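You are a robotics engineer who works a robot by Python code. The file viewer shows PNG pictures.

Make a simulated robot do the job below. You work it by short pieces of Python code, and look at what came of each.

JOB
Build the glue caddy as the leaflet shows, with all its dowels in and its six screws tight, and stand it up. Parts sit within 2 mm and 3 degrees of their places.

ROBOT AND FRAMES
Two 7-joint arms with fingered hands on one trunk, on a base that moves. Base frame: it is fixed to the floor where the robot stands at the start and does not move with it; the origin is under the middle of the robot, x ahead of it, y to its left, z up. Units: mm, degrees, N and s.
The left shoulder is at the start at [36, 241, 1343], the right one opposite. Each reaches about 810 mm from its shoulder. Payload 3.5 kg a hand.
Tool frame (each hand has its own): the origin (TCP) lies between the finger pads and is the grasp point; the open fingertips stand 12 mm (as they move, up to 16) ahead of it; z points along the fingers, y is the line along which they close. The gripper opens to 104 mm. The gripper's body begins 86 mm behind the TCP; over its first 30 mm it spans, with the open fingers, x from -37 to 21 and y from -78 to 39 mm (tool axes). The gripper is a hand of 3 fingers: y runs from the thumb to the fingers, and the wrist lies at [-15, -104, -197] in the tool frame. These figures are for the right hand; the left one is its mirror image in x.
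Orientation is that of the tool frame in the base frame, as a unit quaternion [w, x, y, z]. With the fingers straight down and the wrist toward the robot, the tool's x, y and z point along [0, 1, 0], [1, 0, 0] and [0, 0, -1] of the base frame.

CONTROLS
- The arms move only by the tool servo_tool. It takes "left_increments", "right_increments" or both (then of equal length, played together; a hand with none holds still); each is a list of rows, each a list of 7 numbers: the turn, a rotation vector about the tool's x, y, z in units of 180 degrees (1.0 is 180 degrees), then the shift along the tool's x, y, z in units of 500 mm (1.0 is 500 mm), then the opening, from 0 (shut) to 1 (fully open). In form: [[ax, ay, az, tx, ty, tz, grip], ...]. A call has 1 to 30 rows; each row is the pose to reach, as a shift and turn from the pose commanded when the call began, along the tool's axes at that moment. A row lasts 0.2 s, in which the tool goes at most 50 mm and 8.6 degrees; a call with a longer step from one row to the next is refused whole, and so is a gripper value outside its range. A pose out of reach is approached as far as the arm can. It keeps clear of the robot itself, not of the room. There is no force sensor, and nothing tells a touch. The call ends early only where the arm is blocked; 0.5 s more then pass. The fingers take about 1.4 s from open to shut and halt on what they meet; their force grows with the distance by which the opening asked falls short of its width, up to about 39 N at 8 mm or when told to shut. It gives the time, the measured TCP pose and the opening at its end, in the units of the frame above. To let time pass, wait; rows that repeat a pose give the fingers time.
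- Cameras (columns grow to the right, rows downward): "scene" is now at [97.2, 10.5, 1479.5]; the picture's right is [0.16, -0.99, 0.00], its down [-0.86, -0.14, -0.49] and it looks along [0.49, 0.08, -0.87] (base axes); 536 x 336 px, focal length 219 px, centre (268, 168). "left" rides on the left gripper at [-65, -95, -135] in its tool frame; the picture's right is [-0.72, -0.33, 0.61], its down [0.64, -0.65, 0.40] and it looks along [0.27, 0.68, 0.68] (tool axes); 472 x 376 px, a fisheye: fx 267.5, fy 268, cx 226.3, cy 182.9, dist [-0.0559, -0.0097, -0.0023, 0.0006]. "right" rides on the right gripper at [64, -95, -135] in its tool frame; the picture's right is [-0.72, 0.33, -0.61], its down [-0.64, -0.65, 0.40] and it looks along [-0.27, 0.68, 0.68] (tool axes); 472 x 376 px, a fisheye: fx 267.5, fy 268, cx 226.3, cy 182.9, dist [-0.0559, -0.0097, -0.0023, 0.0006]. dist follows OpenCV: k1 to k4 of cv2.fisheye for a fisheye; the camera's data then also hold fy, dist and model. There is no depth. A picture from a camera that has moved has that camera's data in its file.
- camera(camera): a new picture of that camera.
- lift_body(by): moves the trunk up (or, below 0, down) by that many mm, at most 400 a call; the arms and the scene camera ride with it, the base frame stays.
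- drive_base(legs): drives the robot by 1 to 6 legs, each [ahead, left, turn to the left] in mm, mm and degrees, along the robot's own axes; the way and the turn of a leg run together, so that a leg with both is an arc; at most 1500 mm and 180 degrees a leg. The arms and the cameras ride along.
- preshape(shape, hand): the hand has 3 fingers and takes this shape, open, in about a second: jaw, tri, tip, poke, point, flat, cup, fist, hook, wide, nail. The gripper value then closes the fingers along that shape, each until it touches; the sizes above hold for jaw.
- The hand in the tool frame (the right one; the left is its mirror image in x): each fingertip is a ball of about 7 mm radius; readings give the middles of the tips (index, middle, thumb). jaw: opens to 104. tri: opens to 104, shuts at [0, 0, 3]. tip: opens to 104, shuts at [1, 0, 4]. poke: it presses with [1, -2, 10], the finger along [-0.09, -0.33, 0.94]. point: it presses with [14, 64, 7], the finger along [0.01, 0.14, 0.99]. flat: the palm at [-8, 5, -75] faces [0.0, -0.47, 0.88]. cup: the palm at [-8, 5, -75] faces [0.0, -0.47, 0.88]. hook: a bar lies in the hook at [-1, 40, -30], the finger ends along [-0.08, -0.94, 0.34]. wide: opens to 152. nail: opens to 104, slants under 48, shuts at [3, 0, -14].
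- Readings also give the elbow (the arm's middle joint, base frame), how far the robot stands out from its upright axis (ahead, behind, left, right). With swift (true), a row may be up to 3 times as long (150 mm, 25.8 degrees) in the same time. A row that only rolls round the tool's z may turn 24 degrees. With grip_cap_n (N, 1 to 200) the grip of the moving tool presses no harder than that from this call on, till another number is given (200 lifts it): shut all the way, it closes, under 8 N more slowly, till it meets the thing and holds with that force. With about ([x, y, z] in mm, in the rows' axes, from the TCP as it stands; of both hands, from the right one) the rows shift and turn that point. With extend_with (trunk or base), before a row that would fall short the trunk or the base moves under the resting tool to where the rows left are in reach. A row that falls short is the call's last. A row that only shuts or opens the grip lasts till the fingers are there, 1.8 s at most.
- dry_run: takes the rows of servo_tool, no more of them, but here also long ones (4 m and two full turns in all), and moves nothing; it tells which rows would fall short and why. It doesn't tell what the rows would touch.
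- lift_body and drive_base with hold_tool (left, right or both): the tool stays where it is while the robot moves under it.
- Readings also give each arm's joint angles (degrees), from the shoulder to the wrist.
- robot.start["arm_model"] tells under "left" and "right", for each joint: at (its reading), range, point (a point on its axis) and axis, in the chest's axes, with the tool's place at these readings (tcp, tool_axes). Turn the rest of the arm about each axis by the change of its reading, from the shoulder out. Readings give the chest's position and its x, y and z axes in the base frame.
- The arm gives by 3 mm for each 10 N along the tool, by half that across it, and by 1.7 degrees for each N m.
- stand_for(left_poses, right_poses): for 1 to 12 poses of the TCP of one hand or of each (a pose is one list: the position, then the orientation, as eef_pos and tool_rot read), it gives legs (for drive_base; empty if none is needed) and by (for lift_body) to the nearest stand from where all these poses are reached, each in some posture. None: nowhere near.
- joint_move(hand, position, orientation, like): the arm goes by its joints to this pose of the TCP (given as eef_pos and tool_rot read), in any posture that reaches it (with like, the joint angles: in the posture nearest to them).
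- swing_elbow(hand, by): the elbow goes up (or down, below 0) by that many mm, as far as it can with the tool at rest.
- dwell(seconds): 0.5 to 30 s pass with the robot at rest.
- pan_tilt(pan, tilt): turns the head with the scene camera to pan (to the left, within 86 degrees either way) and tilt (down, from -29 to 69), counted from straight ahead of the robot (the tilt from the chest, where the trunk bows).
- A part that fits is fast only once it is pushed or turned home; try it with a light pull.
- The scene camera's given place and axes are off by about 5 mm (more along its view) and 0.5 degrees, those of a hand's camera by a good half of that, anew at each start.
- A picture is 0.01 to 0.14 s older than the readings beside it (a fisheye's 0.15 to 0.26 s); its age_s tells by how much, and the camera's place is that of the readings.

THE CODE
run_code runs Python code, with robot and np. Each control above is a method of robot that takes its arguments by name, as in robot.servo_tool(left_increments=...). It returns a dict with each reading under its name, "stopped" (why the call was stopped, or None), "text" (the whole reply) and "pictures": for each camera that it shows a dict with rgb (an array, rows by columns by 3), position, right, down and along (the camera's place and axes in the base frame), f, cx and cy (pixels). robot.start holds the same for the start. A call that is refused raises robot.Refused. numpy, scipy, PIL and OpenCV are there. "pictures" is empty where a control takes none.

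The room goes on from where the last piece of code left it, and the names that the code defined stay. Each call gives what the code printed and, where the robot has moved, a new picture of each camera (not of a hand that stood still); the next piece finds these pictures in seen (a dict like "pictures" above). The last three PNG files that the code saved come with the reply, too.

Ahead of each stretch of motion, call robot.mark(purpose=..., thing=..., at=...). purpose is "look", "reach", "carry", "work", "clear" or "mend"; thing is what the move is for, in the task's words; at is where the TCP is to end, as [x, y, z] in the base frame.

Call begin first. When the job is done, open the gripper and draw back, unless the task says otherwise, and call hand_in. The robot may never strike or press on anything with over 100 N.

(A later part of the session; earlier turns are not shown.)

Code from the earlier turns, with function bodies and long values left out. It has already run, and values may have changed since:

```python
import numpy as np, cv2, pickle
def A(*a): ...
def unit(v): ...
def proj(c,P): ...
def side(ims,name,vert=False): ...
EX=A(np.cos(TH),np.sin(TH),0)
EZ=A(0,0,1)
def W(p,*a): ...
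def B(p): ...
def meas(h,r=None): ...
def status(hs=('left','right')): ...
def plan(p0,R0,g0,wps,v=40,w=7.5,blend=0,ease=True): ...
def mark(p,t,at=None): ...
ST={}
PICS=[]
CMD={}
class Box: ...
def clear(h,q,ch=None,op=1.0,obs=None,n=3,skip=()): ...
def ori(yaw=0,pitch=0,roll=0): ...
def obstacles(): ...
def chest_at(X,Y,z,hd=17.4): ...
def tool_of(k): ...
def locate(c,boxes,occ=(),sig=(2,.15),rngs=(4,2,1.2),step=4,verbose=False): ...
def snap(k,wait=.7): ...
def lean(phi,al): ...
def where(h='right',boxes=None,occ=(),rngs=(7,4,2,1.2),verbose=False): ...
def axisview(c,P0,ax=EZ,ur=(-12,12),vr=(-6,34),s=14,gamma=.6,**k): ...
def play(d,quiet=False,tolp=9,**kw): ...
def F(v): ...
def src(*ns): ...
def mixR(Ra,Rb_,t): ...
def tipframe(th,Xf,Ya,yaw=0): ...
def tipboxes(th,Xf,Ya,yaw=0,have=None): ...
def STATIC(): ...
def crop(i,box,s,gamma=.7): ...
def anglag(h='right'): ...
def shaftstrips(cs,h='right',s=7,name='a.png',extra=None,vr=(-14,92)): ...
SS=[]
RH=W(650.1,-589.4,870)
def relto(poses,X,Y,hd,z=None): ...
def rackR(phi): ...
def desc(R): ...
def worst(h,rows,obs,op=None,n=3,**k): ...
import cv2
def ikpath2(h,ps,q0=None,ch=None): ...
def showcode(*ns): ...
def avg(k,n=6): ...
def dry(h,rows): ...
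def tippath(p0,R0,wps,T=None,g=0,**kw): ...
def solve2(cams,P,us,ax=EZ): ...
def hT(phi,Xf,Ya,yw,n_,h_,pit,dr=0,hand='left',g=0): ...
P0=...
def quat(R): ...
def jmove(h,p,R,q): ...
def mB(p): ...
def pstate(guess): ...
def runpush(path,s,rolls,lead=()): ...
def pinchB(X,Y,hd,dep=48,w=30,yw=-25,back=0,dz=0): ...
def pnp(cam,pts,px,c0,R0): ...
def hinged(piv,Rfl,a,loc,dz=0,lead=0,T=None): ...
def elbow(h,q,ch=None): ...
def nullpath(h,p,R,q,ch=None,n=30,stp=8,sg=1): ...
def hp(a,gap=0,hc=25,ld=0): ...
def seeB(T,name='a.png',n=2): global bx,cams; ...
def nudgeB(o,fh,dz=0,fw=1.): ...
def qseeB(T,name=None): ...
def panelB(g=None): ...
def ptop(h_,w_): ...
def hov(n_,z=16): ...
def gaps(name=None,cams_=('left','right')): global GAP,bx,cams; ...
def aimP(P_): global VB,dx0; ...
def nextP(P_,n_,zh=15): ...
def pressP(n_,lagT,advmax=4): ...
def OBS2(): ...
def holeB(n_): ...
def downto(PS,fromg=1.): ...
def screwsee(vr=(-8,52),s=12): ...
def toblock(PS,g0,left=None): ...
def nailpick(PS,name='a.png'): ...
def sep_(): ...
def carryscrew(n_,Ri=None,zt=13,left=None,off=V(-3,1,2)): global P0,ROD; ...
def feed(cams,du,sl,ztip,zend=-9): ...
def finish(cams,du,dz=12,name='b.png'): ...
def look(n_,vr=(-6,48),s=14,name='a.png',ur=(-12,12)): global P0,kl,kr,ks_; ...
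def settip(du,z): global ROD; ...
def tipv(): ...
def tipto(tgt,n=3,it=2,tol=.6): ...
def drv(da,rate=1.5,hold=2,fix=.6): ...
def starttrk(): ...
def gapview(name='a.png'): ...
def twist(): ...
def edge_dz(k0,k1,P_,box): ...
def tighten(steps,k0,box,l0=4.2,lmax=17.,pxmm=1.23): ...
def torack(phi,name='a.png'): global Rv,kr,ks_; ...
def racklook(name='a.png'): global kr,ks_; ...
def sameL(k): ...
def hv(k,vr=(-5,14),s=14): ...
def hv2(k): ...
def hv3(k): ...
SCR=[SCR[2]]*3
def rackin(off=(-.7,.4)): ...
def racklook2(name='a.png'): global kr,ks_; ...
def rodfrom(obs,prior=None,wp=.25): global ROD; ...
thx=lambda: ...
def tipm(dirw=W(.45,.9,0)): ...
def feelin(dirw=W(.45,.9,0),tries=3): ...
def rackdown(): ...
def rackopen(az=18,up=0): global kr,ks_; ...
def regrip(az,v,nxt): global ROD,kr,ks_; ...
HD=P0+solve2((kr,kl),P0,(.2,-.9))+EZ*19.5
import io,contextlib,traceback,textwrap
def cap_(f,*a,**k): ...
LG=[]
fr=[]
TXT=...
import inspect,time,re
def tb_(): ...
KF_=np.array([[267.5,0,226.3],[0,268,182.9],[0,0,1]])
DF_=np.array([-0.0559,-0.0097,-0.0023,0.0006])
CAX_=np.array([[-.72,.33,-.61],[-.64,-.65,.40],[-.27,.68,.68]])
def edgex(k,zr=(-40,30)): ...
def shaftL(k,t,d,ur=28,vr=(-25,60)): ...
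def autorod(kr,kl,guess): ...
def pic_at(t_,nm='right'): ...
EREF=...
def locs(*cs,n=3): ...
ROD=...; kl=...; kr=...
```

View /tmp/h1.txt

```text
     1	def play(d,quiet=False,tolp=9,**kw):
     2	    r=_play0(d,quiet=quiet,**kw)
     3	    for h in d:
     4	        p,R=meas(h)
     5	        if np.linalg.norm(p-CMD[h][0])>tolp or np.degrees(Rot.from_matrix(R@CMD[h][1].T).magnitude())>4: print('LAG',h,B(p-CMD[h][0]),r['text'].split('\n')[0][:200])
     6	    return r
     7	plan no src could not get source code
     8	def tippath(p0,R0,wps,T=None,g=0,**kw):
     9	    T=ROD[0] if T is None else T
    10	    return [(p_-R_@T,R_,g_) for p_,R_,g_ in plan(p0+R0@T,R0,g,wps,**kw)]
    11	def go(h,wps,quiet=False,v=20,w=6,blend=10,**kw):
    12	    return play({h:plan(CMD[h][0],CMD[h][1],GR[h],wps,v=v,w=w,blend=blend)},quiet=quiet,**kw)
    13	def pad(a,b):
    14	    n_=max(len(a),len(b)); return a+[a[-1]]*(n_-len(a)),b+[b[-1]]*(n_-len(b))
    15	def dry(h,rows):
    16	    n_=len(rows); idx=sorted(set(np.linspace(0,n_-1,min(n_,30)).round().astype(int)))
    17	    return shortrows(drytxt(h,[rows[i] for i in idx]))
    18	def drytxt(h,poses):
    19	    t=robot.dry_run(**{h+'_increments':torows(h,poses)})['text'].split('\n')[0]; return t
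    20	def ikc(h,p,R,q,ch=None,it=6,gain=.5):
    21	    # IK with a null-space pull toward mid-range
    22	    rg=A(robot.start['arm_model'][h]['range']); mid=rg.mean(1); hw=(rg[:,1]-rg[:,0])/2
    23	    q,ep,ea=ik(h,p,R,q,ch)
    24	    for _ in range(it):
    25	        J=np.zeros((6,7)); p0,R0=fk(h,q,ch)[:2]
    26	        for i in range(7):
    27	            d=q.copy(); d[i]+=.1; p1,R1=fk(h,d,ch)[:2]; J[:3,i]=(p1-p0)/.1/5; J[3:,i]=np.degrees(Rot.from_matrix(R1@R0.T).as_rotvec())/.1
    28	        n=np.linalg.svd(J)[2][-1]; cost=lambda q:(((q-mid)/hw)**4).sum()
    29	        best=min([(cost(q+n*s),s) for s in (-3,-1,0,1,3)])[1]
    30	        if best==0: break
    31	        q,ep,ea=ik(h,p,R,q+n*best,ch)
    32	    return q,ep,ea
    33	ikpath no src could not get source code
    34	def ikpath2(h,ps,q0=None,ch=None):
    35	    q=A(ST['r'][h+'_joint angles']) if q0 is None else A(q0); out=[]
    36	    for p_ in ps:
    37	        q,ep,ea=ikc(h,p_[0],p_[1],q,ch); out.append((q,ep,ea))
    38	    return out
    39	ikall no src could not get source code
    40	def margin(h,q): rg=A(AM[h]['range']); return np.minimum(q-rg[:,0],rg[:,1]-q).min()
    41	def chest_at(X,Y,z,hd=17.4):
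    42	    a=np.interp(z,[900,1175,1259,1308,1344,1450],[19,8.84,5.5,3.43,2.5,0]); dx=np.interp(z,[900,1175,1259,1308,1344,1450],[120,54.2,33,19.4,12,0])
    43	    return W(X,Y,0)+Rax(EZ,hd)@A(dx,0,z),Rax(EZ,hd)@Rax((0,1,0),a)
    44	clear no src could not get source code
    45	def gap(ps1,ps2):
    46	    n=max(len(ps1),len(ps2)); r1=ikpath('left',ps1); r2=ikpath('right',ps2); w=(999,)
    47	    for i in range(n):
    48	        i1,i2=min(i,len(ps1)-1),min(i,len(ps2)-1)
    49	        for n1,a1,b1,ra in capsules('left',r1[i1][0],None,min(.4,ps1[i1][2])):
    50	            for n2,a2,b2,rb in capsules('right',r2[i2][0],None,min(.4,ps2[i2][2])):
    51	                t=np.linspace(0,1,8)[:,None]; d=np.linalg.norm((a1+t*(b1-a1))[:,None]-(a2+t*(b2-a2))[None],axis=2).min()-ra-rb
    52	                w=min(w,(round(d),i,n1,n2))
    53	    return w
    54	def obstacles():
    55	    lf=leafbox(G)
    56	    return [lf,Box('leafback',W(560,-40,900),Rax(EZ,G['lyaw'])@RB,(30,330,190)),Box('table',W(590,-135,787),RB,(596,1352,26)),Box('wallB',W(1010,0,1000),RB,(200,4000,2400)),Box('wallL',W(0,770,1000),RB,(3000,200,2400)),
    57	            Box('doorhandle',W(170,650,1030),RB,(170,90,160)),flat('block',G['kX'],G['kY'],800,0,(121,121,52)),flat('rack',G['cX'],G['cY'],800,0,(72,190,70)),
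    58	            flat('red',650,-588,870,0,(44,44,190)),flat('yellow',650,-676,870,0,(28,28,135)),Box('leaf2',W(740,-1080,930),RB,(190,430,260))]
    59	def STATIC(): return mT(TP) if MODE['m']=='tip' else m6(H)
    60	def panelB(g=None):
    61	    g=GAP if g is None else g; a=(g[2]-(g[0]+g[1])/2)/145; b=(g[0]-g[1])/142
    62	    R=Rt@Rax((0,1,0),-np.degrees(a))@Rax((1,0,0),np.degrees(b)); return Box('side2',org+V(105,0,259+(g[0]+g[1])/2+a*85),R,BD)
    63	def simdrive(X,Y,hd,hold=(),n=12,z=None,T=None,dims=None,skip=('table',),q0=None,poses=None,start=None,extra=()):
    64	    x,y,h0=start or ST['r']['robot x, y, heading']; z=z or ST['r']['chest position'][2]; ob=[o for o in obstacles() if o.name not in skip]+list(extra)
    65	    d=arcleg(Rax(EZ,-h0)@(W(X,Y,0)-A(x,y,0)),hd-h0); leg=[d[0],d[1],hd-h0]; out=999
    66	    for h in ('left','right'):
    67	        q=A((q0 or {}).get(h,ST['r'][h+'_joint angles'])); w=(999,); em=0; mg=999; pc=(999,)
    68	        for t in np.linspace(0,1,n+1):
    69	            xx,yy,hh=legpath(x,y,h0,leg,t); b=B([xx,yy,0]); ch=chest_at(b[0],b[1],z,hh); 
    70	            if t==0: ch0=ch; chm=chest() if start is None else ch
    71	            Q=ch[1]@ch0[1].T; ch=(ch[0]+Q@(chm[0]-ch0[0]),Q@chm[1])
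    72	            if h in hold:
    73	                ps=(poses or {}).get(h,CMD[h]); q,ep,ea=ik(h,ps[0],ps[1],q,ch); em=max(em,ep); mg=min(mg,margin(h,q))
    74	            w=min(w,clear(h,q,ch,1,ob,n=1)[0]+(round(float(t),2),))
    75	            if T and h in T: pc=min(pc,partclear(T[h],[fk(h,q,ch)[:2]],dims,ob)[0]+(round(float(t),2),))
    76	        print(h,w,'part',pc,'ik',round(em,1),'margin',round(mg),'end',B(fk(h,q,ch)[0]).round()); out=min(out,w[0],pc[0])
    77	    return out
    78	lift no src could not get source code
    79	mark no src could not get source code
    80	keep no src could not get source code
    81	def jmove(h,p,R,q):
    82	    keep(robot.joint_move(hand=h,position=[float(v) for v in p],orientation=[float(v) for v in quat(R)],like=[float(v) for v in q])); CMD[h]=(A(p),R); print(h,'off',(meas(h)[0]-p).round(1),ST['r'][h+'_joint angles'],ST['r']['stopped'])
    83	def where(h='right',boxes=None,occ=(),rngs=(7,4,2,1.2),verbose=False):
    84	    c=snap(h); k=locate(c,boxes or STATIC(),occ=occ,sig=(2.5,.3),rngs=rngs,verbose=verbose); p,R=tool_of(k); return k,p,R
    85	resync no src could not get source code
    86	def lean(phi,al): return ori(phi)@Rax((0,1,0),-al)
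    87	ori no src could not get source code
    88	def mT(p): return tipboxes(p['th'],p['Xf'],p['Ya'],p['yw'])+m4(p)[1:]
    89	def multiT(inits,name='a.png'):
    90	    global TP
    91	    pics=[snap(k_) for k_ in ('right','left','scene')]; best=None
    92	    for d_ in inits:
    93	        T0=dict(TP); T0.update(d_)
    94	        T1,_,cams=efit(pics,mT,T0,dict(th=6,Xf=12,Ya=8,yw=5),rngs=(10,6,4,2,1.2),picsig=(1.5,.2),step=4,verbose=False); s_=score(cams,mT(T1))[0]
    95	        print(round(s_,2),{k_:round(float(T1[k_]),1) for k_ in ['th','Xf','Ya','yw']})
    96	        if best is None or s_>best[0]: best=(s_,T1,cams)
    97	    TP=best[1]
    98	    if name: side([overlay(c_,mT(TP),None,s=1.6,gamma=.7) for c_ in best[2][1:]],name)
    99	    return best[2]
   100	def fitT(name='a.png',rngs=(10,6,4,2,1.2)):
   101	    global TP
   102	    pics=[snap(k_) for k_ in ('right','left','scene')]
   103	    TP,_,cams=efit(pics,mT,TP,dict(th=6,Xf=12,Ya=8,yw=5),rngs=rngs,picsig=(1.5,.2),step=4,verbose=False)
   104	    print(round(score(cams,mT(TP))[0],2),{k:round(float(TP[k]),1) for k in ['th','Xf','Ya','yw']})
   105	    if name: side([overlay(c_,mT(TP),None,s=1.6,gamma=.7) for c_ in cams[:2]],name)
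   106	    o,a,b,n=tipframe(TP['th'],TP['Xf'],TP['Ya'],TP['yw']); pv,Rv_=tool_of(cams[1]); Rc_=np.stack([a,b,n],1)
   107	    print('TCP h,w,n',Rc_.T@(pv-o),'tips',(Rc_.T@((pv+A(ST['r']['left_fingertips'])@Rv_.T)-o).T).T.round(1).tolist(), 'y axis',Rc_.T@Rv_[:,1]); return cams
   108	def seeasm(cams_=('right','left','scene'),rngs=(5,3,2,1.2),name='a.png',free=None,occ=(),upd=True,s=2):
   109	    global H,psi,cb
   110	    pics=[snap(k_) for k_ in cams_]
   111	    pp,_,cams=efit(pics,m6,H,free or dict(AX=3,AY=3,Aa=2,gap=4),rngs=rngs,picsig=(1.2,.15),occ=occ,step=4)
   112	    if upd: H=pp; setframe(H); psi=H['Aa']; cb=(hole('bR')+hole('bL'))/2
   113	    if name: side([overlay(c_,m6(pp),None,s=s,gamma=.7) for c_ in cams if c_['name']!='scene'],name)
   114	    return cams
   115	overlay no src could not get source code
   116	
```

View /tmp/h2.txt

```text
     1	#--- 783
     2	VOL=tool_of(kl)[0]-meas('left')[0]; print(VOL)
     3	Xf,Ya,yw=TP['Xf'],TP['Ya'],TP['yw']
     4	pit=lambda f_:float(np.interp(f_,[0,45,90],[-5,-42,-50]))
     5	ps=[hT(f_,Xf,Ya,yw,145,190,pit(f_)) for f_ in np.linspace(0,90,19)]
     6	holesB={n_:W(Xf-HOLES[n_][0],Ya+HOLES[n_][1],1068) for n_ in ('bR','bL','rR','rL','hd')}
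     7	for st in ((-22.7,-405.6,3.8),(-78,-423,17),(-70,-410,6)):
     8	  for cz in (1228,1337,1400):
     9	    ch=chest_at(st[0],st[1],cz,st[2]); rr=ikpath2('left',ps,ch=ch)
    10	    o1=[]
    11	    for P in [slot(0,2)+EZ*9,slot(1,0)+EZ*9]+[holesB[n_]+EZ*20 for n_ in ('bR','bL')]:
    12	        s_=ikall('right',pinch(P,Rd),Rd,ch,n=2); o1.append(round(s_[0][0]) if s_ else None)
    13	    Rp_=pokeR(45,'right'); o2=[]
    14	    for n_,P in holesB.items():
    15	        s_=ikall('right',P+EZ*20,Rp_,ch,n=2); o2.append(round(s_[0][0]) if s_ else None)
    16	    print(st,cz,''.join('.' if r_[1]<1 and margin('left',r_[0])>4 else 'x' for r_ in rr),o1,o2)
    17	#--- 784
    18	mark('reach','caddy handle',ps[0][0])
    19	lift(112,hold_tool='both')
    20	for pm_,pe_ in ((-42,-50),(-36,-45),(-30,-40),(-30,-55)):
    21	  for n_ in (135,150):
    22	    ps=[hT(f_,Xf,Ya,yw,n_,190,float(np.interp(f_,[0,45,70,90],[-7,pm_,pm_,pe_]))) for f_ in np.linspace(0,90,19)]; ps=[(p_-VOL,R_,g_) for p_,R_,g_ in ps]
    23	    rr=ikpath2('left',ps); print(pm_,pe_,n_,dry('left',ps),[round(r_[0][3]) for r_ in rr[::2]],min(round(margin('left',r_[0])) for r_ in rr))
    24	#--- 785
    25	NG=140
    26	pit=lambda f_:float(np.interp(f_,[0,45,70,90],[-7,-42,-45,-50]))
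    27	def hTv(f_,dr=0,g=0,Xf_=None,Ya_=None,yw_=None,h_=190,n_=None):
    28	    p_,R_,_=hT(f_,Xf if Xf_ is None else Xf_,Ya if Ya_ is None else Ya_,yw if yw_ is None else yw_,NG if n_ is None else n_,h_,pit(f_),dr=dr); return (p_-VOL,R_,g)
    29	pl,Rl=CMD['left']; pg,Rg,_=hTv(0)
    30	rows=[(pl,Rl,.25),(pl,Rl,.36)]+plan(pl,Rl,.36,[(pg,Rg,.36)],v=22,w=4)+[(pg,Rg,.2),(pg,Rg,0),(pg,Rg,0),(pg,Rg,0)]
    31	arc=[hTv(f_,dr=min(1.5,f_/10)) for f_ in (1,3,6.5,11,16,21,26,31,36,40,43,45)]
    32	fs=np.linspace(0,90,19); rr=ikpath2('left',[hTv(f_) for f_ in fs]); w_={}
    33	for r_,f_ in zip(rr,fs):
    34	    for d_,a_,b_ in clear('left',r_[0],None,.1,obstacles()+[x for x in tipboxes(90-f_,Xf,Ya,yw) if x.name!='handle'],n=3): w_[(a_,b_)]=min(d_,w_.get((a_,b_),999))
    35	print(sorted((v,k_) for k_,v in w_.items())[:4],dry('left',rows+arc),gap([hTv(f_) for f_ in fs],[CMD['right']+(.7,)])); assert dry('left',rows+arc)=='ok' and min(w_.values())>15
    36	mark('reach','caddy handle',pg)
    37	play({'left':rows},quiet=True,grip_cap_n=200); print(ST['r']['left_opening'],ST['r']['left_fingertips'])
    38	mark('work','caddy',hTv(90)[0])
    39	play({'left':arc})
    40	cams=multiT([dict(th=45),dict(th=48,Xf=TP['Xf']-12)],name=None); cams=fitT(rngs=(4,2,1.2)); kr,kl,ks_=cams
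    41	#--- 786
    42	VOL=tool_of(kl)[0]-meas('left')[0]; print(VOL)
    43	o,a,b,n=tipframe(TP['th'],TP['Xf'],TP['Ya'],TP['yw']); pv=tool_of(kl)[0]; hG,wG,nG=np.stack([a,b,n])@(pv-o); f0=90-TP['th']; X0=TP['Xf']; Ya,yw=TP['Ya'],TP['yw']; Rl=CMD['left'][1]
    44	def arc2(f_,pe_=-14,X1=468):
    45	    o,a,b,n=tipframe(90-f_,float(np.interp(f_,[f0,62,88],[X0,X0,X1])),Ya,yw); v=a*hG+n*nG; dr=float(np.interp(f_,[f0,62,80,90],[6,5.5,4,3]))
    46	    return (o+v+b*wG-unit(v)*dr-VOL,Rax(b,float(np.interp(f_,[f0,55,90],[0,pe_*.75,pe_])))@Rl,0)
    47	fs=[38,42,46.5,51,55.5,60,64.5,69,73,77,80.5,83.5,86,88,89.3,90]
    48	for pe_ in (-6,-14,-22):
    49	    rows=[arc2(f_,pe_) for f_ in fs]; rr=ikpath2('left',rows); print(pe_,dry('left',rows),[round(r_[0][3]) for r_ in rr],min(round(margin('left',r_[0])) for r_ in rr))
    50	print(B(rows[0][0])-B(CMD['left'][0]))
    51	#--- 787
    52	rows=[arc2(f_,-24) for f_ in [37,41,46,51,56,61,65.5,69,71.5,73]]; assert dry('left',rows+[arc2(90,-24)])=='ok'
    53	play({'left':rows})
    54	cams=multiT([dict(th=17,Xf=453),dict(th=25,Xf=425)],name=None); cams=fitT(rngs=(4,2,1.2)); kr,kl,ks_=cams
    55	#--- 788
    56	VOL=tool_of(kl)[0]-meas('left')[0]
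    57	o,a,b,n=tipframe(TP['th'],TP['Xf'],TP['Ya'],TP['yw']); pv=tool_of(kl)[0]; hG,wG,nG=np.stack([a,b,n])@(pv-o); f0=90-TP['th']; X0=TP['Xf']; Ya,yw=TP['Ya'],TP['yw']; Rl=CMD['left'][1]
    58	def arc3(f_,X_=None,dr=5,dz=0):
    59	    o,a,b,n=tipframe(90-f_,X0 if X_ is None else X_,Ya,yw); v=a*hG+n*nG
    60	    return (o+v+b*wG-unit(v)*dr-VOL+EZ*dz,Rax(b,float(np.interp(f_,[f0,90],[0,-3])))@Rl,0)
    61	rows=[arc3(74,dr=9),arc3(77.5,dr=7),arc3(81,dr=6),arc3(84,dr=5),arc3(86.5,dr=4),arc3(88.3,dr=3),arc3(89.5,dr=2.5),arc3(90,dr=2,dz=-1.5)]
    62	assert dry('left',rows+[arc3(90,485,2,-1.5)])=='ok'
    63	play({'left':rows},tolp=20)
    64	cams=multiT([dict(th=0,Xf=444),dict(th=5,Xf=430)],name=None); cams=fitT(name=None,rngs=(4,2,1.2)); kr,kl,ks_=cams
    65	#--- 789
    66	pl,Rl=CMD['left']; e_=Rax(EZ,TP['yw'])@EX
    67	rows=[(pl+e_*x_+EY*min(2,x_/5),Rl,0) for x_ in (3,9,17,25,32,37,39)]
    68	mark('carry','caddy',rows[-1][0])
    69	play({'left':rows},tolp=20)
    70	cams=multiT([dict(th=0,Xf=480),dict(th=5,Xf=465)],name=None); cams=fitT(rngs=(4,2,1.2)); kr,kl,ks_=cams
    71	895: drive(*SB); status()
    72	901: drive(*S1,hold_tool='left')
    73	902: r=drive(*S2,hold_tool='left'); print(ST['r']['text'][:300])
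    74	921: drive(*SP)
    75	927: mark('reach','side panel',top('rR')+EZ*35); drive(*S13,hold_tool='right')
    76	## 6
    77	def drive(X,Y,hd=17.4,**k):
    78	    r0=ST['r']; old={h:meas(h) for h in CMD}
    79	    r=keep(robot.drive_base(legs=[legs_to(X,Y,hd)],**k)); resync(); status(); return r
    80	def lift(by,**k):
    81	    r=keep(robot.lift_body(by=float(by),**k)); resync(); status(); return r
    82	'''
    83	open('lib3.py','w').write(lib3); exec(lib3)
    84	for h in CMD:
    85	    p,R,pts,_=fk(h,ST['r'][h+'_joint angles']); print(p-CMD[h][0],pts[3],R.T@(pts[5]-p))
    86	mark('look','the parts of the glue caddy',W(450,150,1122))
    87	drive(0,0)
    88	print(ST['r']['text'])
    89	dry('left',[(W(470,360,1060),yawR(-5),1)])
    90	print(ik('left',W(470,360,1060),yawR(-5)))
    91	
    92	
    93	PARTS = {'bottom': (9, 0, 18, 124), 'railR': (40, -71, 80, 18), 'railL': (40, 71, 80, 18), 'handle': (180, 0, 60, 18)}
    94	HAVE = ['bottom', 'railR', 'railL', 'handle']
    95	TP = {'zt': np.float64(800.3653394305702), 'L': np.float64(249.52867664720634), 'rW': np.float64(80.34553486897174), 'rT': np.float64(16.801229452759603), 'hW': np.float64(60.36596290235703), 'hT': np.float64(16.636603883524433), 'sW': np.float64(160.17555645613504), 'sH': np.float64(210.49934979560018), 'sT': np.float64(17.678536853387765), 'bW': np.float64(123.63712689126928), 'bT': np.float64(16.8490260880292), 'r1X': np.float64(349.89842890261974), 'r1Y': np.float64(82.5075671280966), 'r1a': np.float64(-5.264442498070831), 'hX': 350, 'hY': 80, 'ha': -5.6, 'AX': np.float64(345.4504026265728), 'AY': np.float64(-431.77642445089805), 'Aa': np.float64(3.6097149860029214), 'BX': np.float64(774.0968
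    96	MODE = {'m': 'flat'}
    97	VOL = [-1.97  0.73  2.01]
    98	H = {'zt': np.float64(800.3653394305702), 'L': np.float64(249.52867664720634), 'rW': np.float64(80.34553486897174), 'rT': np.float64(16.801229452759603), 'hW': np.float64(60.36596290235703), 'hT': np.float64(16.636603883524433), 'sW': np.float64(160.17555645613504), 'sH': np.float64(210.49934979560018), 'sT': np.float64(17.678536853387765), 'bW': np.float64(123.63712689126928), 'bT': np.float64(16.8490260880292), 'r1X': np.float64(349.89842890261974), 'r1Y': np.float64(82.5075671280966), 'r1a': np.float64(-5.264442498070831), 'hX': 349, 'hY': 85, 'ha': -6, 'AX': np.float64(372.53674212321744), 'AY': np.float64(-371.47547878737873), 'Aa': np.float64(-0.7211466953060164), 'BX': 771.5, 'BY': 111.2,
    99	CAMP = {'left': array([ -65.,  -95., -135.]), 'right': array([  64.,  -95., -135.])}
   100	SHAPE = {'right': 'jaw', 'left': 'jaw'}
   101	GR = {'left': 0.2, 'right': 0.0}
   102	drive = <function drive at 0x7fe567c484a0>
   103	[('leaf', [484.0, -25.0, 935.0]), ('leafback', [560.0, -40.0, 900.0]), ('wallL', [0.0, 770.0, 1000.0]), ('doorhandle', [170.0, 650.0, 1030.0]), ('block', [384.0, -628.0, 826.0]), ('rack', [650.0, -632.0, 835.0]), ('red', [650.0, -588.0, 965.0]), ('yellow', [650.0, -676.0, 938.0]), ('leaf2', [740.0, -1080.0, 930.0]), ('bottom', [471.0, -372.0, 943.0]), ('railR', [440.0, -443.0, 943.0]), ('railL', [441.0, -301.0, 943.0]), ('handle', [300.0, -372.0, 943.0]), ('side', [375.0, -372.0, 809.0]), ('wallB', [998.0, 0.0, 1000.0]), ('table', [582.0, -135.0, 787.0]), ('side2', [373.0, -371.0, 1077.0])]
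```

View /tmp/plan.txt

```text
     1	left None -50 -12: ('8, 9 ', 'the arm is stretched') 
     2	left None -50 -28: ('8 ', 'the arm is stretched') 
     3	left None -35 -25: ('8, 9 ', 'the arm is stretched') 
     4	left (-22.7, -405.6, 3.8) -50 -12: ('1 ', 'joint 4 at its end (1 is at the shoulder)') 
     5	left (-22.7, -405.6, 3.8) -50 -28: ('1 ', 'joint 4 at its end (1 is at the shoulder)') 
     6	left (-22.7, -405.6, 3.8) -35 -25: ('1, 2 ', 'joint 4 at its end (1 is at the shoulder)') 
     7	left (30, -470, 17.4) -50 -12: ('1 ', 'joint 4 at its end (1 is at the shoulder)') 
     8	left (30, -470, 17.4) -50 -28: ('1 ', 'joint 4 at its end (1 is at the shoulder)') 
     9	left (30, -470, 17.4) -35 -25: ('1, 2 ', 'joint 4 at its end (1 is at the shoulder)') 
    10	left (30, -330, 29.1) -50 -12: ('1, 2, 3, 4, 5, 8, 9 ', "the arm would meet the robot's body") 
    11	left (30, -330, 29.1) -50 -28: ('1, 2, 3, 4, 5 ', "the arm would meet the robot's body") 
    12	left (30, -330, 29.1) -35 -25: ('1, 2, 3, 4, 8 ', "the arm would meet the robot's body") 
    13	left (-9, -380, 29.1) -50 -12: ('1, 2, 8, 9 ', "the arm would meet the robot's body") 
    14	left (-9, -380, 29.1) -50 -28: ('1, 2, 8, 9 ', "the arm would meet the robot's body") 
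    15	left (-9, -380, 29.1) -35 -25: ('1, 8, 9 ', "the arm would meet the robot's body") 
    16	right None -50 -12: ('1, 2, 3, 8, 9 ', "the arm would meet the robot's body") 
    17	right None -50 -28: ('1, 2, 3 ', "the arm would meet the robot's body") 
    18	right None -35 -25: ('1, 2 ', "the arm would meet the robot's body") 
    19	right (-22.7, -405.6, 3.8) -50 -12: ('1, 2, 8, 9 ', "the arm would meet the robot's body") 
    20	right (-22.7, -405.6, 3.8) -50 -28: ('1, 2, 8, 9 ', "the arm would meet the robot's body") 
    21	right (-22.7, -405.6, 3.8) -35 -25: ('1, 2, 8, 9 ', "the arm would meet the robot's body") 
    22	right (30, -470, 17.4) -50 -12: ('1, 2, 3, 4, 8, 9 ', "the arm would meet the robot's body") 
    23	right (30, -470, 17.4) -50 -28: ('1, 2, 3, 4 ', "the arm would meet the robot's body") 
    24	right (30, -470, 17.4) -35 -25: ('1, 2, 3, 4 ', "the arm would meet the robot's body") 
    25	right (30, -330, 29.1) -50 -12: ('1, 2, 4 ', 'joint 4 at its end (1 is at the shoulder)') 
    26	right (30, -330, 29.1) -50 -28: ('1, 2, 4 ', 'joint 4 at its end (1 is at the shoulder)') 
    27	right (30, -330, 29.1) -35 -25: ('1, 2, 3, 4 ', 'joint 4 at its end (1 is at the shoulder)') 
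    28	right (-9, -380, 29.1) -50 -12: ('1, 2 ', "the arm would meet the robot's body") 
    29	right (-9, -380, 29.1) -50 -28: ('1, 2, 8 ', "the arm would meet the robot's body") 
    30	right (-9, -380, 29.1) -35 -25: ('1, 2 ', "the arm would meet the robot's body") 
```

View /tmp/p0.png

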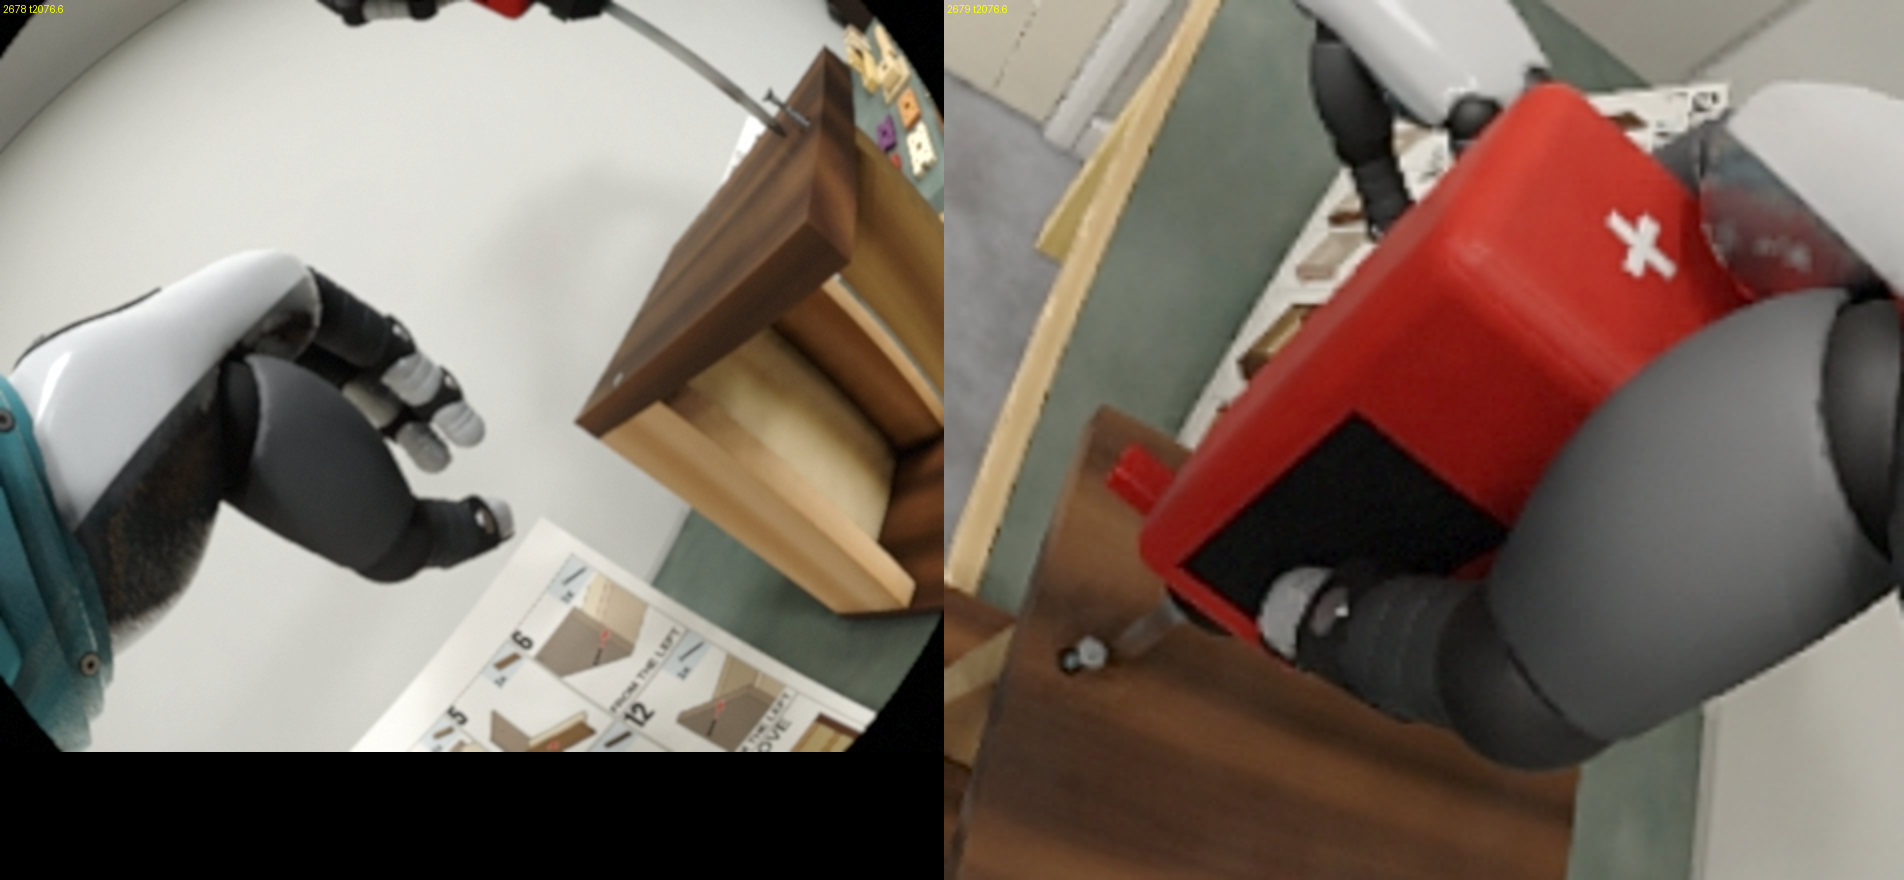

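```python
def redc(k):
    im=np.asarray(k['rgb'])[110:320,120:340].astype(float); m=(im[...,0]>2.3*im[...,1]+8)&(im[...,0]>45); yy,xx=np.nonzero(m); return np.array([xx.mean(),yy.mean()])
def insert(dirw,offs=((0,0),(-4.5,0),(4.5,0),(0,4.5),(0,-4.5)),ctol=4.5,zend=61):
    """kr must be the located right picture of the present pose"""
    th0=thx(); VOm=tool_of(kr)[0]-meas('right')[0]; Rk=tool_of(kr)[1]@meas('right')[1].T
    def tm():
        p,R=meas('right'); return p+VOm+Rk@R@ROD[0]+dirw*(thx()-th0)
    got=False
    for ox,oy in offs:
        for i in range(4):
            e=tm()-(RH+W(ox,oy,3)); pc,Rc=CMD['right']
            if np.linalg.norm(e*A(1,1,.5))<1.8: break
            n=max(2,int(np.linalg.norm(e)/7)+1); play({'right':[(pc-e*f_*(1 if i==0 else .8),Rc,0) for f_ in np.sin(np.linspace(0,np.pi/2,n+1))[1:]]},quiet=True)
        c0=redc(snap('right')); pc,Rc=CMD['right']; l0=(meas('right')[0]-pc)[2]; dz=(tm()-RH)[2]+6.5
        play({'right':[(pc-EZ*dz*f_,Rc,0) for f_ in (.6,1)]},quiet=True,tolp=40); ld=(meas('right')[0]-CMD['right'][0])[2]-l0; dc=np.linalg.norm(redc(snap('right'))-c0)
        print('probe',B(tm()-RH).round(1),'load',round(ld,1),'dc',round(dc,1),thx())
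        if ld<2.5 and (tm()-RH)[2]<-3.5:
            pd=CMD['right'][0]; play({'right':[(pd-EZ*z_,Rc,0) for z_ in (4,8)]},quiet=True,tolp=40); ld=(meas('right')[0]-CMD['right'][0])[2]-l0; dc=np.linalg.norm(redc(snap('right'))-c0); print('  deeper',round(ld,1),round(dc,1))
            if ld<4 and dc<ctol+1.5: got=True; break
        play({'right':[(pc,Rc,0)]*2},quiet=True,tolp=40)
        if dc>ctol: break
    if not got: return False
    pd,Rc=CMD['right']; rest=zend+(tm()-RH)[2]
    play({'right':[(pd-EZ*rest*f_,Rc,0) for f_ in (.2,.45)]},quiet=True,tolp=40); ld=(meas('right')[0]-CMD['right'][0])[2]-l0
    if ld>9: print('binds',ld); play({'right':[(CMD['right'][0]+EZ*(ld-2),Rc,0)]},quiet=True,tolp=40); return False
    play({'right':[(pd-EZ*rest*f_,Rc,0) for f_ in (.68,.88,1)]},quiet=True,tolp=40); ld=(meas('right')[0]-CMD['right'][0])[2]-l0; dc=np.linalg.norm(redc(snap('right'))-c0); z=(tm()-RH)[2]
    print('in',round(z,1),'load',round(ld,1),'dc',round(dc,1),twist())
    if ld>3: play({'right':[(CMD['right'][0]+EZ*(ld-2),Rc,0)]},quiet=True,tolp=40)
    return z<-45 and dc<20
def regrip2(az,ET=18.):
    p0,R0=CMD['right']; Rt_=lean(az,0); xh=Rt_[:,0]; VO=W(2.4,2.2,3.2); pg=W(650.1,-589.4,957)-VO
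    rows=[(p0,R0,.4),(p0,R0,.55),(p0,R0,.72)]+plan(p0,R0,.72,[(p0+EZ*20,R0,.72),(pg+EZ*20,Rt_,.7),(pg+EZ*2,Rt_,.55)],v=11,w=6,blend=7); assert dry('right',rows)=='ok'
    mark('mend','driver',pg); play({'right':rows},quiet=True,grip_cap_n=8)
    k,p,R=where('right',STATIC()+[panelB()]); dv=B(p-W(650.1,-589.4,959)); print('hand-nominal',dv.round(1)); pg=pg-EZ*float(np.clip(dv[2],-4,4))
    for tr in range(3):
        for i in range(3):
            e=edgex(avg(snap('right'),2)); print('  open edge',e.round(2)); assert abs(e[0]-ET)<15 and e[2]<2.5
            if abs(e[0]-ET)<1.3: break
            pg=pg+xh*(e[0]-ET)*(1 if i==0 else .85); play({'right':[(pg,Rt_,.55)]*2},quiet=True)
        play({'right':[(pg,Rt_,.5)]+[(pg,Rt_,0)]*4},grip_cap_n=8,quiet=True); e=edgex(avg(snap('right'),2)); print('  shut edge',e.round(2),ST['r']['right_opening'],twist())
        if abs(e[0]-ET)<3 and abs(twist()[0])<14:
            play({'right':[(pg-EZ*3,Rt_,0),(pg-EZ*6,Rt_,0),(pg-EZ*6,Rt_,0)]},quiet=True,tolp=20)
            play({'right':[(pg-EZ*4,Rt_,0)]*2},grip_cap_n=28,quiet=True,tolp=20); play({'right':[(pg-EZ*3,Rt_,0)]*3},grip_cap_n=200,quiet=True,tolp=20)
            e=edgex(avg(snap('right'),2)); print('  firm edge',e.round(2),ST['r']['right_opening'],twist())
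            if 13.5<e[0]<22.5 and abs(twist()[0])<14 and abs(thx())<9: return pg,Rt_
        play({'right':[(pg,Rt_,.4),(pg,Rt_,.55)]},quiet=True,grip_cap_n=8)
    raise RuntimeError('no good grip')
def toscrew(pg,Rt_,nxt):
    global ROD
    ROD=(A([-1.,-3,151.]),A([0,0,-1.])); Rd_=ori(75); pe=holeB(nxt)+EZ*30-Rd_@ROD[0]-W(2.3,1,3); mark('carry','driver',pe); p0=CMD['right'][0]; p1=pg+EZ*95
    rows=plan(p0,Rt_,0,[(p1,Rt_,0)],v=24)+plan(p1,Rt_,0,[(p1+EZ*175-EX*30,mixR(Rt_,Rd_,.3),0),(pe+EZ*24+W(45,-60,0),mixR(Rt_,Rd_,.85),0),(pe,Rd_,0)],v=32,w=6,blend=30)
    d1=dry('right',rows+[(pe-EZ*50,Rd_,0)]); tc=min(min(o.dist(A([r_[0]+r_[1]@ROD[0]]))[0] for o in OBS2()+SCR if o.name not in('red','rack')) for r_ in rows[5:-2]); print(len(rows),d1,round(tc)); assert d1=='ok' and tc>10
    play({'right':rows+rows[-1:]},quiet=True)
def ucen(k,v0,v1,mode='dark',ur=12,wd=5.8):
    """sideways place of a rod in the strip about P0 between heights v0, v1"""
    u=axisview(k,P0,EZ,ur=(-2,2),vr=(-2,2),s=2,pts=[])[1]; us=np.arange(-ur-6,ur+6.01,.1); vs=np.arange(v0,v1+.01,.5)
    px=np.asarray(proj(k,(P0+us[None,:,None]*u+vs[:,None,None]*EZ).reshape(-1,3))).reshape(len(vs),len(us),2).astype(np.float32)
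    im=cv2.remap(np.asarray(k['rgb']).astype(np.float32),np.ascontiguousarray(px[...,0]),np.ascontiguousarray(px[...,1]),cv2.INTER_LINEAR).mean(0)
    g=im.mean(1) if mode=='dark' else 200*(im[:,0]-im[:,2])/(im[:,0]+im[:,2]+5); dk=np.median(g)-g; n=int(wd*10); cf=np.convolve(dk,np.ones(n)/n,'same'); j=int(np.argmax(np.where(np.abs(us)<=ur,cf,-99)))
    w=np.clip(np.minimum(dk,.6*cf[j])-.15*cf[j],0,None)*(np.abs(us-us[j])<wd*.5+2); return round(float((w@us)/(w.sum()+1e-9)),2),round(float(cf[j]),1)
try:
    p,R=tool_of(kr); ROD=(ROD[0]+R.T@W(0,2.3,0),ROD[1]); mark('mend','driver',CMD['right'][0]-EZ*87)
    if insert(R[:,0]*1.):
        pg,Rt_=regrip2(32); toscrew(pg,Rt_,'sH'); t,d=look('sH',vr=(-6,70),s=10,name='/tmp/q1.png'); E_LOOK=edgex(kr); print('edge',E_LOOK.round(3))
        print('L shaft',ucen(kl,42,60),'L head',ucen(kl,17.5,19.5,wd=7),'L shank',ucen(kl,13,16,wd=3.5),'R shaft',ucen(kr,45,65,'sat'),'R head',ucen(kr,16,22,'sat',wd=7))
    else: racklook2('/tmp/q1.png'); print(edgex(kr))
except Exception: tb_()
try:
    t0_=time.time(); OUT=[]; XF,YA,YW=477.5,-371.5,-.7
    def caddyB(f_,Xf=477.5,Ya=-371.5,yw=-.7):
        o,a,b,n=tipframe(90-f_,Xf,Ya,yw); return tipboxes(90-f_,Xf,Ya,yw)+[Box('side2',o+a*105+n*277,np.stack([a,-b,n],1),(210,159.7,17.7))]
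    pitf=lambda f_,pa,pb: float(np.interp(f_,[0,15,50,90],[pb,pb-4,.3*pb+.7*pa,pa]))
    FS=(90,80,65,50,35,20,10,0)
    for st in (None,(10,-485,22),(10,-470,17.4),(25,-475,19),(30,-470,17.4),(-10,-440,10),(-35,-420,5)):
        for pa,pb in ((-50,-10),(-50,-20),(-58,-15)):
            if time.time()-t0_>70: break
            arc=[hT(f_,XF,YA,YW,140,190,pitf(f_,pa,pb)) for f_ in FS]; pre=(arc[0][0]+W(-40,0,12),arc[0][1],.4); ps=[pre]+arc+[(arc[-1][0]+W(-15,0,50),arc[-1][1],.4)]
            r_=cap_(dry,'left',ps if st is None else relto(ps,*st))[0]; ch=None if st is None else chest_at(st[0],st[1],1343,st[2]); rr=ikpath2('left',arc,ch=ch); w_={}
            for q_,f_ in zip(rr,FS):
                for d_,a_,b_ in clear('left',q_[0],ch,.1,obstacles()+[x for x in caddyB(f_) if x.name!='handle'],n=3): w_[(a_,b_)]=min(d_,w_.get((a_,b_),999))
            OUT.append(f'{st} {pa} {pb}: {r_} q4 {[round(q_[0][3]) for q_ in rr]} {sorted((v_,k_) for k_,v_ in w_.items())[:3]}')
    pl,Rl=CMD['left']; OUT.append('Rl '+desc(Rl)); pgL,RgL,_=hT(90,XF,YA,YW,140,190,-50)
    for nm,wps in dict(a=[(W(305,-212,1085),mixR(Rl,RgL,.45),.3),(W(243,-262,1000),RgL,.36),(pgL+W(-42,0,14),RgL,.4),(pgL,RgL,.4)],b=[(W(300,-200,1050),mixR(Rl,RgL,.7),.3),(W(245,-270,965),RgL,.36),(pgL+W(-42,0,12),RgL,.4),(pgL,RgL,.4)]).items():
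        rows=plan(pl,Rl,.2,wps,v=24,w=7,blend=14); OUT.append(f"{nm} {len(rows)} {cap_(dry,'left',rows)[0]} {worst('left',rows[:-3],OBS2(),op=.4)} end {worst('left',rows[-3:],[o for o in OBS2() if o.name!='handle'],op=.4)}")
except Exception: tb_()
open('/tmp/plan.txt','w').write('\n'.join(OUT)); status()
```

```text
probe [ 0.2 -0.4 -7.5] load -1.0 dc 0.1 0.9
  deeper 1.0 0.9
in -60.3 load 1.7 dc 1.4 (-32, [[8, 28], [-11, 16], [1, -20]])
hand-nominal [ 3.4 -1.   1.9]
  open edge [25.88 -0.02  0.05]
  open edge [16.74 -0.03  0.52]
  shut edge [16.3  -0.02  0.51] 39.5 (5, [[6, 26], [-11, 28], [0, -26]])
  firm edge [16.31 -0.02  0.5 ] 33.1 (9, [[4, 24], [-11, 26], [0, -25]])
28 ok 24
model tip [-3.  -2.4 31.6] dir [-0.01  0.01  1.  ] lag [-4.1  0.3  3.7] vis-cmd [-6.  -0.5  4.6] ang [-0.4  0.3  0.1] [[12.1, 22.8], [-8.8, 26.6], [2.2, -26.1]]
   right u [-0.67 -0.74  0.  ] cam [ 80. -73. 318.]
   left u [ 0.9  -0.43  0.  ] cam [ 94. 197.  40.]
edge [19.31 -0.    0.8 ]
L shaft (-0.67, 59.7) L head (-0.08, 73.0) L shank (-0.07, 86.0) R shaft (1.96, 47.7) R head (0.03, 71.8)
left bench [ 363.66 -208.6  1122.6 ] off [-0.89  1.75  0.4 ] ang [ 0.03 -0.02  0.3 ] open 20.3 q [-9.1, 36.3, 7.5, 126.1, 90.5, -38.8, -60.8] elbow [ -80.  -79. 1100.]
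right bench [ 284.09 -367.89 1267.  ] off [4.06 0.27 3.67] ang [-0.38  0.35  0.12] open 28.9 q [104.1, 17.1, -75.3, 118.7, 84.4, -72.4, 42.9] elbow [ 368. -726. 1408.]
t 2105.5 robot bench [  -9.05 -500.39] head 29.1 chest z 1341.4 stopped None
at 2106 s; pictures: scene, right, q1.png
```

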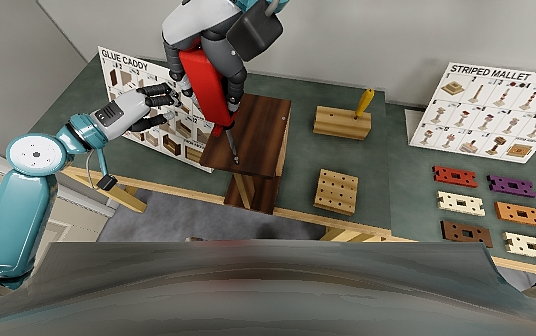

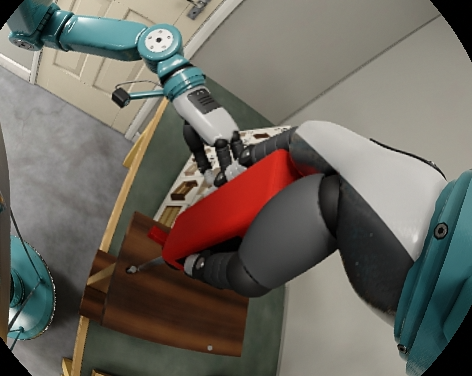

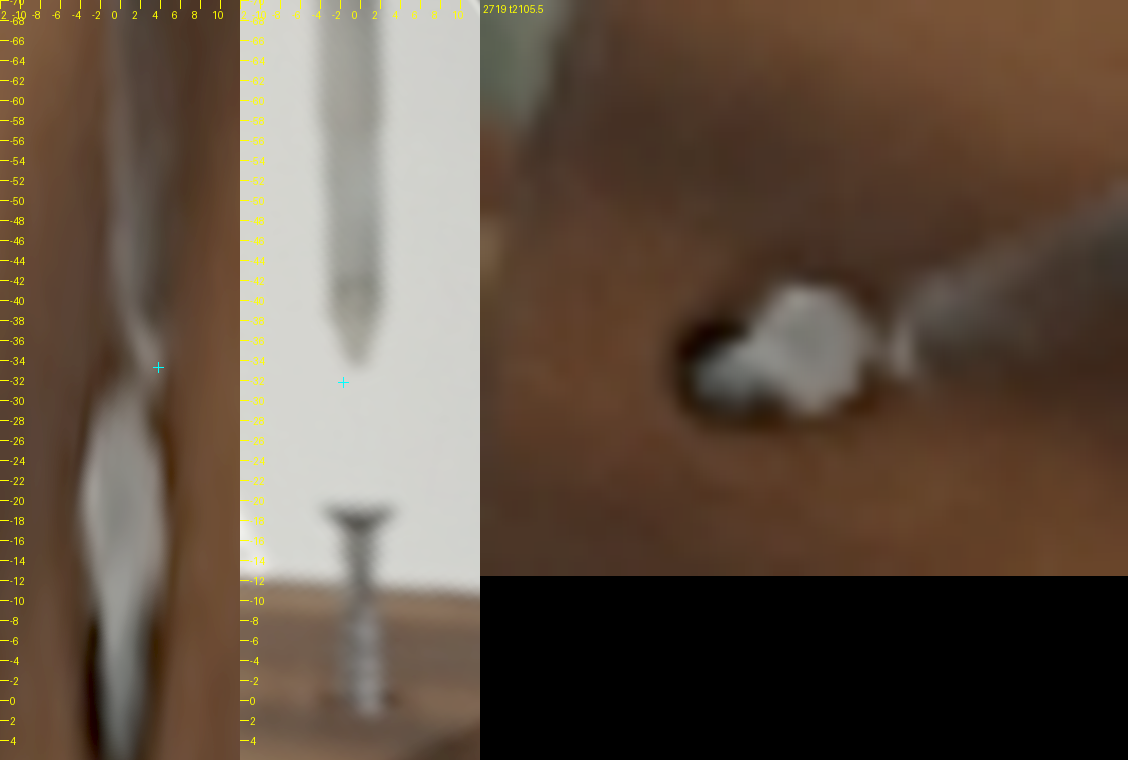

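View /tmp/plan.txt

```text
     1	None -50 -10: ('8, 9, 10 ', 'the arm is stretched') q4 [127, 130, 126, 114, 92, 58, 4, 4] [(39, ('palm', 'side2')), (48, ('cam', 'leaf')), (49, ('fing', 'side'))]
     2	None -50 -20: ('9, 10 ', 'the arm is stretched') q4 [127, 130, 126, 116, 97, 70, 43, 18] [(31, ('cam', 'leaf')), (39, ('palm', 'side2')), (56, ('palm', 'side'))]
     3	None -58 -15: ('9, 10 ', 'the arm is stretched') q4 [125, 129, 127, 117, 97, 65, 30, 3] [(40, ('cam', 'leaf')), (53, ('palm', 'side2')), (54, ('palm', 'side'))]
     4	(10, -485, 22) -50 -10: ('9 ', 'the arm is stretched') q4 [132, 136, 134, 124, 104, 76, 51, 21] [(36, ('cam', 'leaf')), (39, ('palm', 'side2')), (62, ('fing', 'side2'))]
     5	(10, -485, 22) -50 -20: ok q4 [132, 135, 134, 125, 108, 85, 66, 40] [(22, ('cam', 'leaf')), (39, ('palm', 'side2')), (62, ('fing', 'side2'))]
     6	(10, -485, 22) -58 -15: ok q4 [129, 134, 134, 126, 109, 82, 60, 23] [(29, ('cam', 'leaf')), (53, ('palm', 'side2')), (73, ('palm', 'leaf'))]
     7	(10, -470, 17.4) -50 -10: ok q4 [133, 138, 137, 128, 109, 83, 61, 26] [(38, ('cam', 'leaf')), (39, ('palm', 'side2')), (62, ('fing', 'side2'))]
     8	(10, -470, 17.4) -50 -20: ok q4 [133, 137, 137, 129, 113, 91, 73, 52] [(22, ('cam', 'leaf')), (39, ('palm', 'side2')), (62, ('fing', 'side2'))]
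     9	(10, -470, 17.4) -58 -15: ok q4 [130, 136, 137, 130, 113, 88, 68, 42] [(29, ('cam', 'leaf')), (53, ('palm', 'side2')), (73, ('palm', 'leaf'))]
    10	(25, -475, 19) -50 -10: ok q4 [134, 139, 138, 129, 111, 85, 64, 36] [(38, ('cam', 'leaf')), (39, ('palm', 'side2')), (62, ('fing', 'side2'))]
    11	(25, -475, 19) -50 -20: ok q4 [134, 139, 138, 130, 115, 93, 77, 56] [(22, ('cam', 'leaf')), (39, ('palm', 'side2')), (62, ('fing', 'side2'))]
    12	(25, -475, 19) -58 -15: ok q4 [131, 137, 138, 132, 115, 90, 71, 48] [(30, ('cam', 'leaf')), (53, ('palm', 'side2')), (73, ('palm', 'leaf'))]
    13	(30, -470, 17.4) -50 -10: ok q4 [135, 140, 140, 132, 114, 89, 69, 44] [(39, ('cam', 'leaf')), (39, ('palm', 'side2')), (62, ('fing', 'side2'))]
    14	(30, -470, 17.4) -50 -20: ok q4 [135, 140, 140, 133, 117, 97, 80, 62] [(22, ('cam', 'leaf')), (39, ('palm', 'side2')), (62, ('fing', 'side2'))]
    15	(30, -470, 17.4) -58 -15: ok q4 [131, 138, 140, 134, 118, 94, 75, 54] [(30, ('cam', 'leaf')), (53, ('palm', 'side2')), (73, ('palm', 'leaf'))]
    16	(-10, -440, 10) -50 -10: ok q4 [133, 138, 137, 129, 111, 85, 64, 36] [(38, ('cam', 'leaf')), (39, ('palm', 'side2')), (62, ('fing', 'side2'))]
    17	(-10, -440, 10) -50 -20: ok q4 [133, 138, 138, 130, 115, 93, 76, 56] [(22, ('cam', 'leaf')), (39, ('palm', 'side2')), (62, ('fing', 'side2'))]
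    18	(-10, -440, 10) -58 -15: ok q4 [130, 136, 138, 131, 115, 90, 71, 48] [(29, ('cam', 'leaf')), (53, ('palm', 'side2')), (73, ('palm', 'leaf'))]
    19	(-35, -420, 5) -50 -10: ok q4 [132, 137, 136, 127, 109, 83, 61, 29] [(39, ('cam', 'leaf')), (39, ('palm', 'side2')), (62, ('fing', 'side2'))]
    20	(-35, -420, 5) -50 -20: ok q4 [132, 137, 136, 128, 113, 91, 74, 53] [(22, ('cam', 'leaf')), (39, ('palm', 'side2')), (62, ('fing', 'side2'))]
    21	(-35, -420, 5) -58 -15: ok q4 [129, 135, 136, 129, 113, 88, 68, 43] [(29, ('cam', 'leaf')), (53, ('palm', 'side2')), (73, ('palm', 'leaf'))]
    22	Rl y az -51 el 46 | z az -22 tilt 49
    23	a 18 ok (np.float64(0.0), 5, [(0, 'fing', 'side2'), (29, 'thumb', 'handle'), (32, 'fing', 'handle')]) end (np.float64(0.1), 13, [(38, 'palm', 'side2'), (61, 'fing', 'side2'), (67, 'thumb', 'side2')])
    24	b 19 ok (np.float64(0.0), 9, [(12, 'fing', 'side2'), (31, 'fing', 'handle'), (31, 'thumb', 'handle')]) end (np.float64(0.1), 13, [(38, 'palm', 'side2'), (61, 'fing', 'side2'), (67, 'thumb', 'side2')])
```

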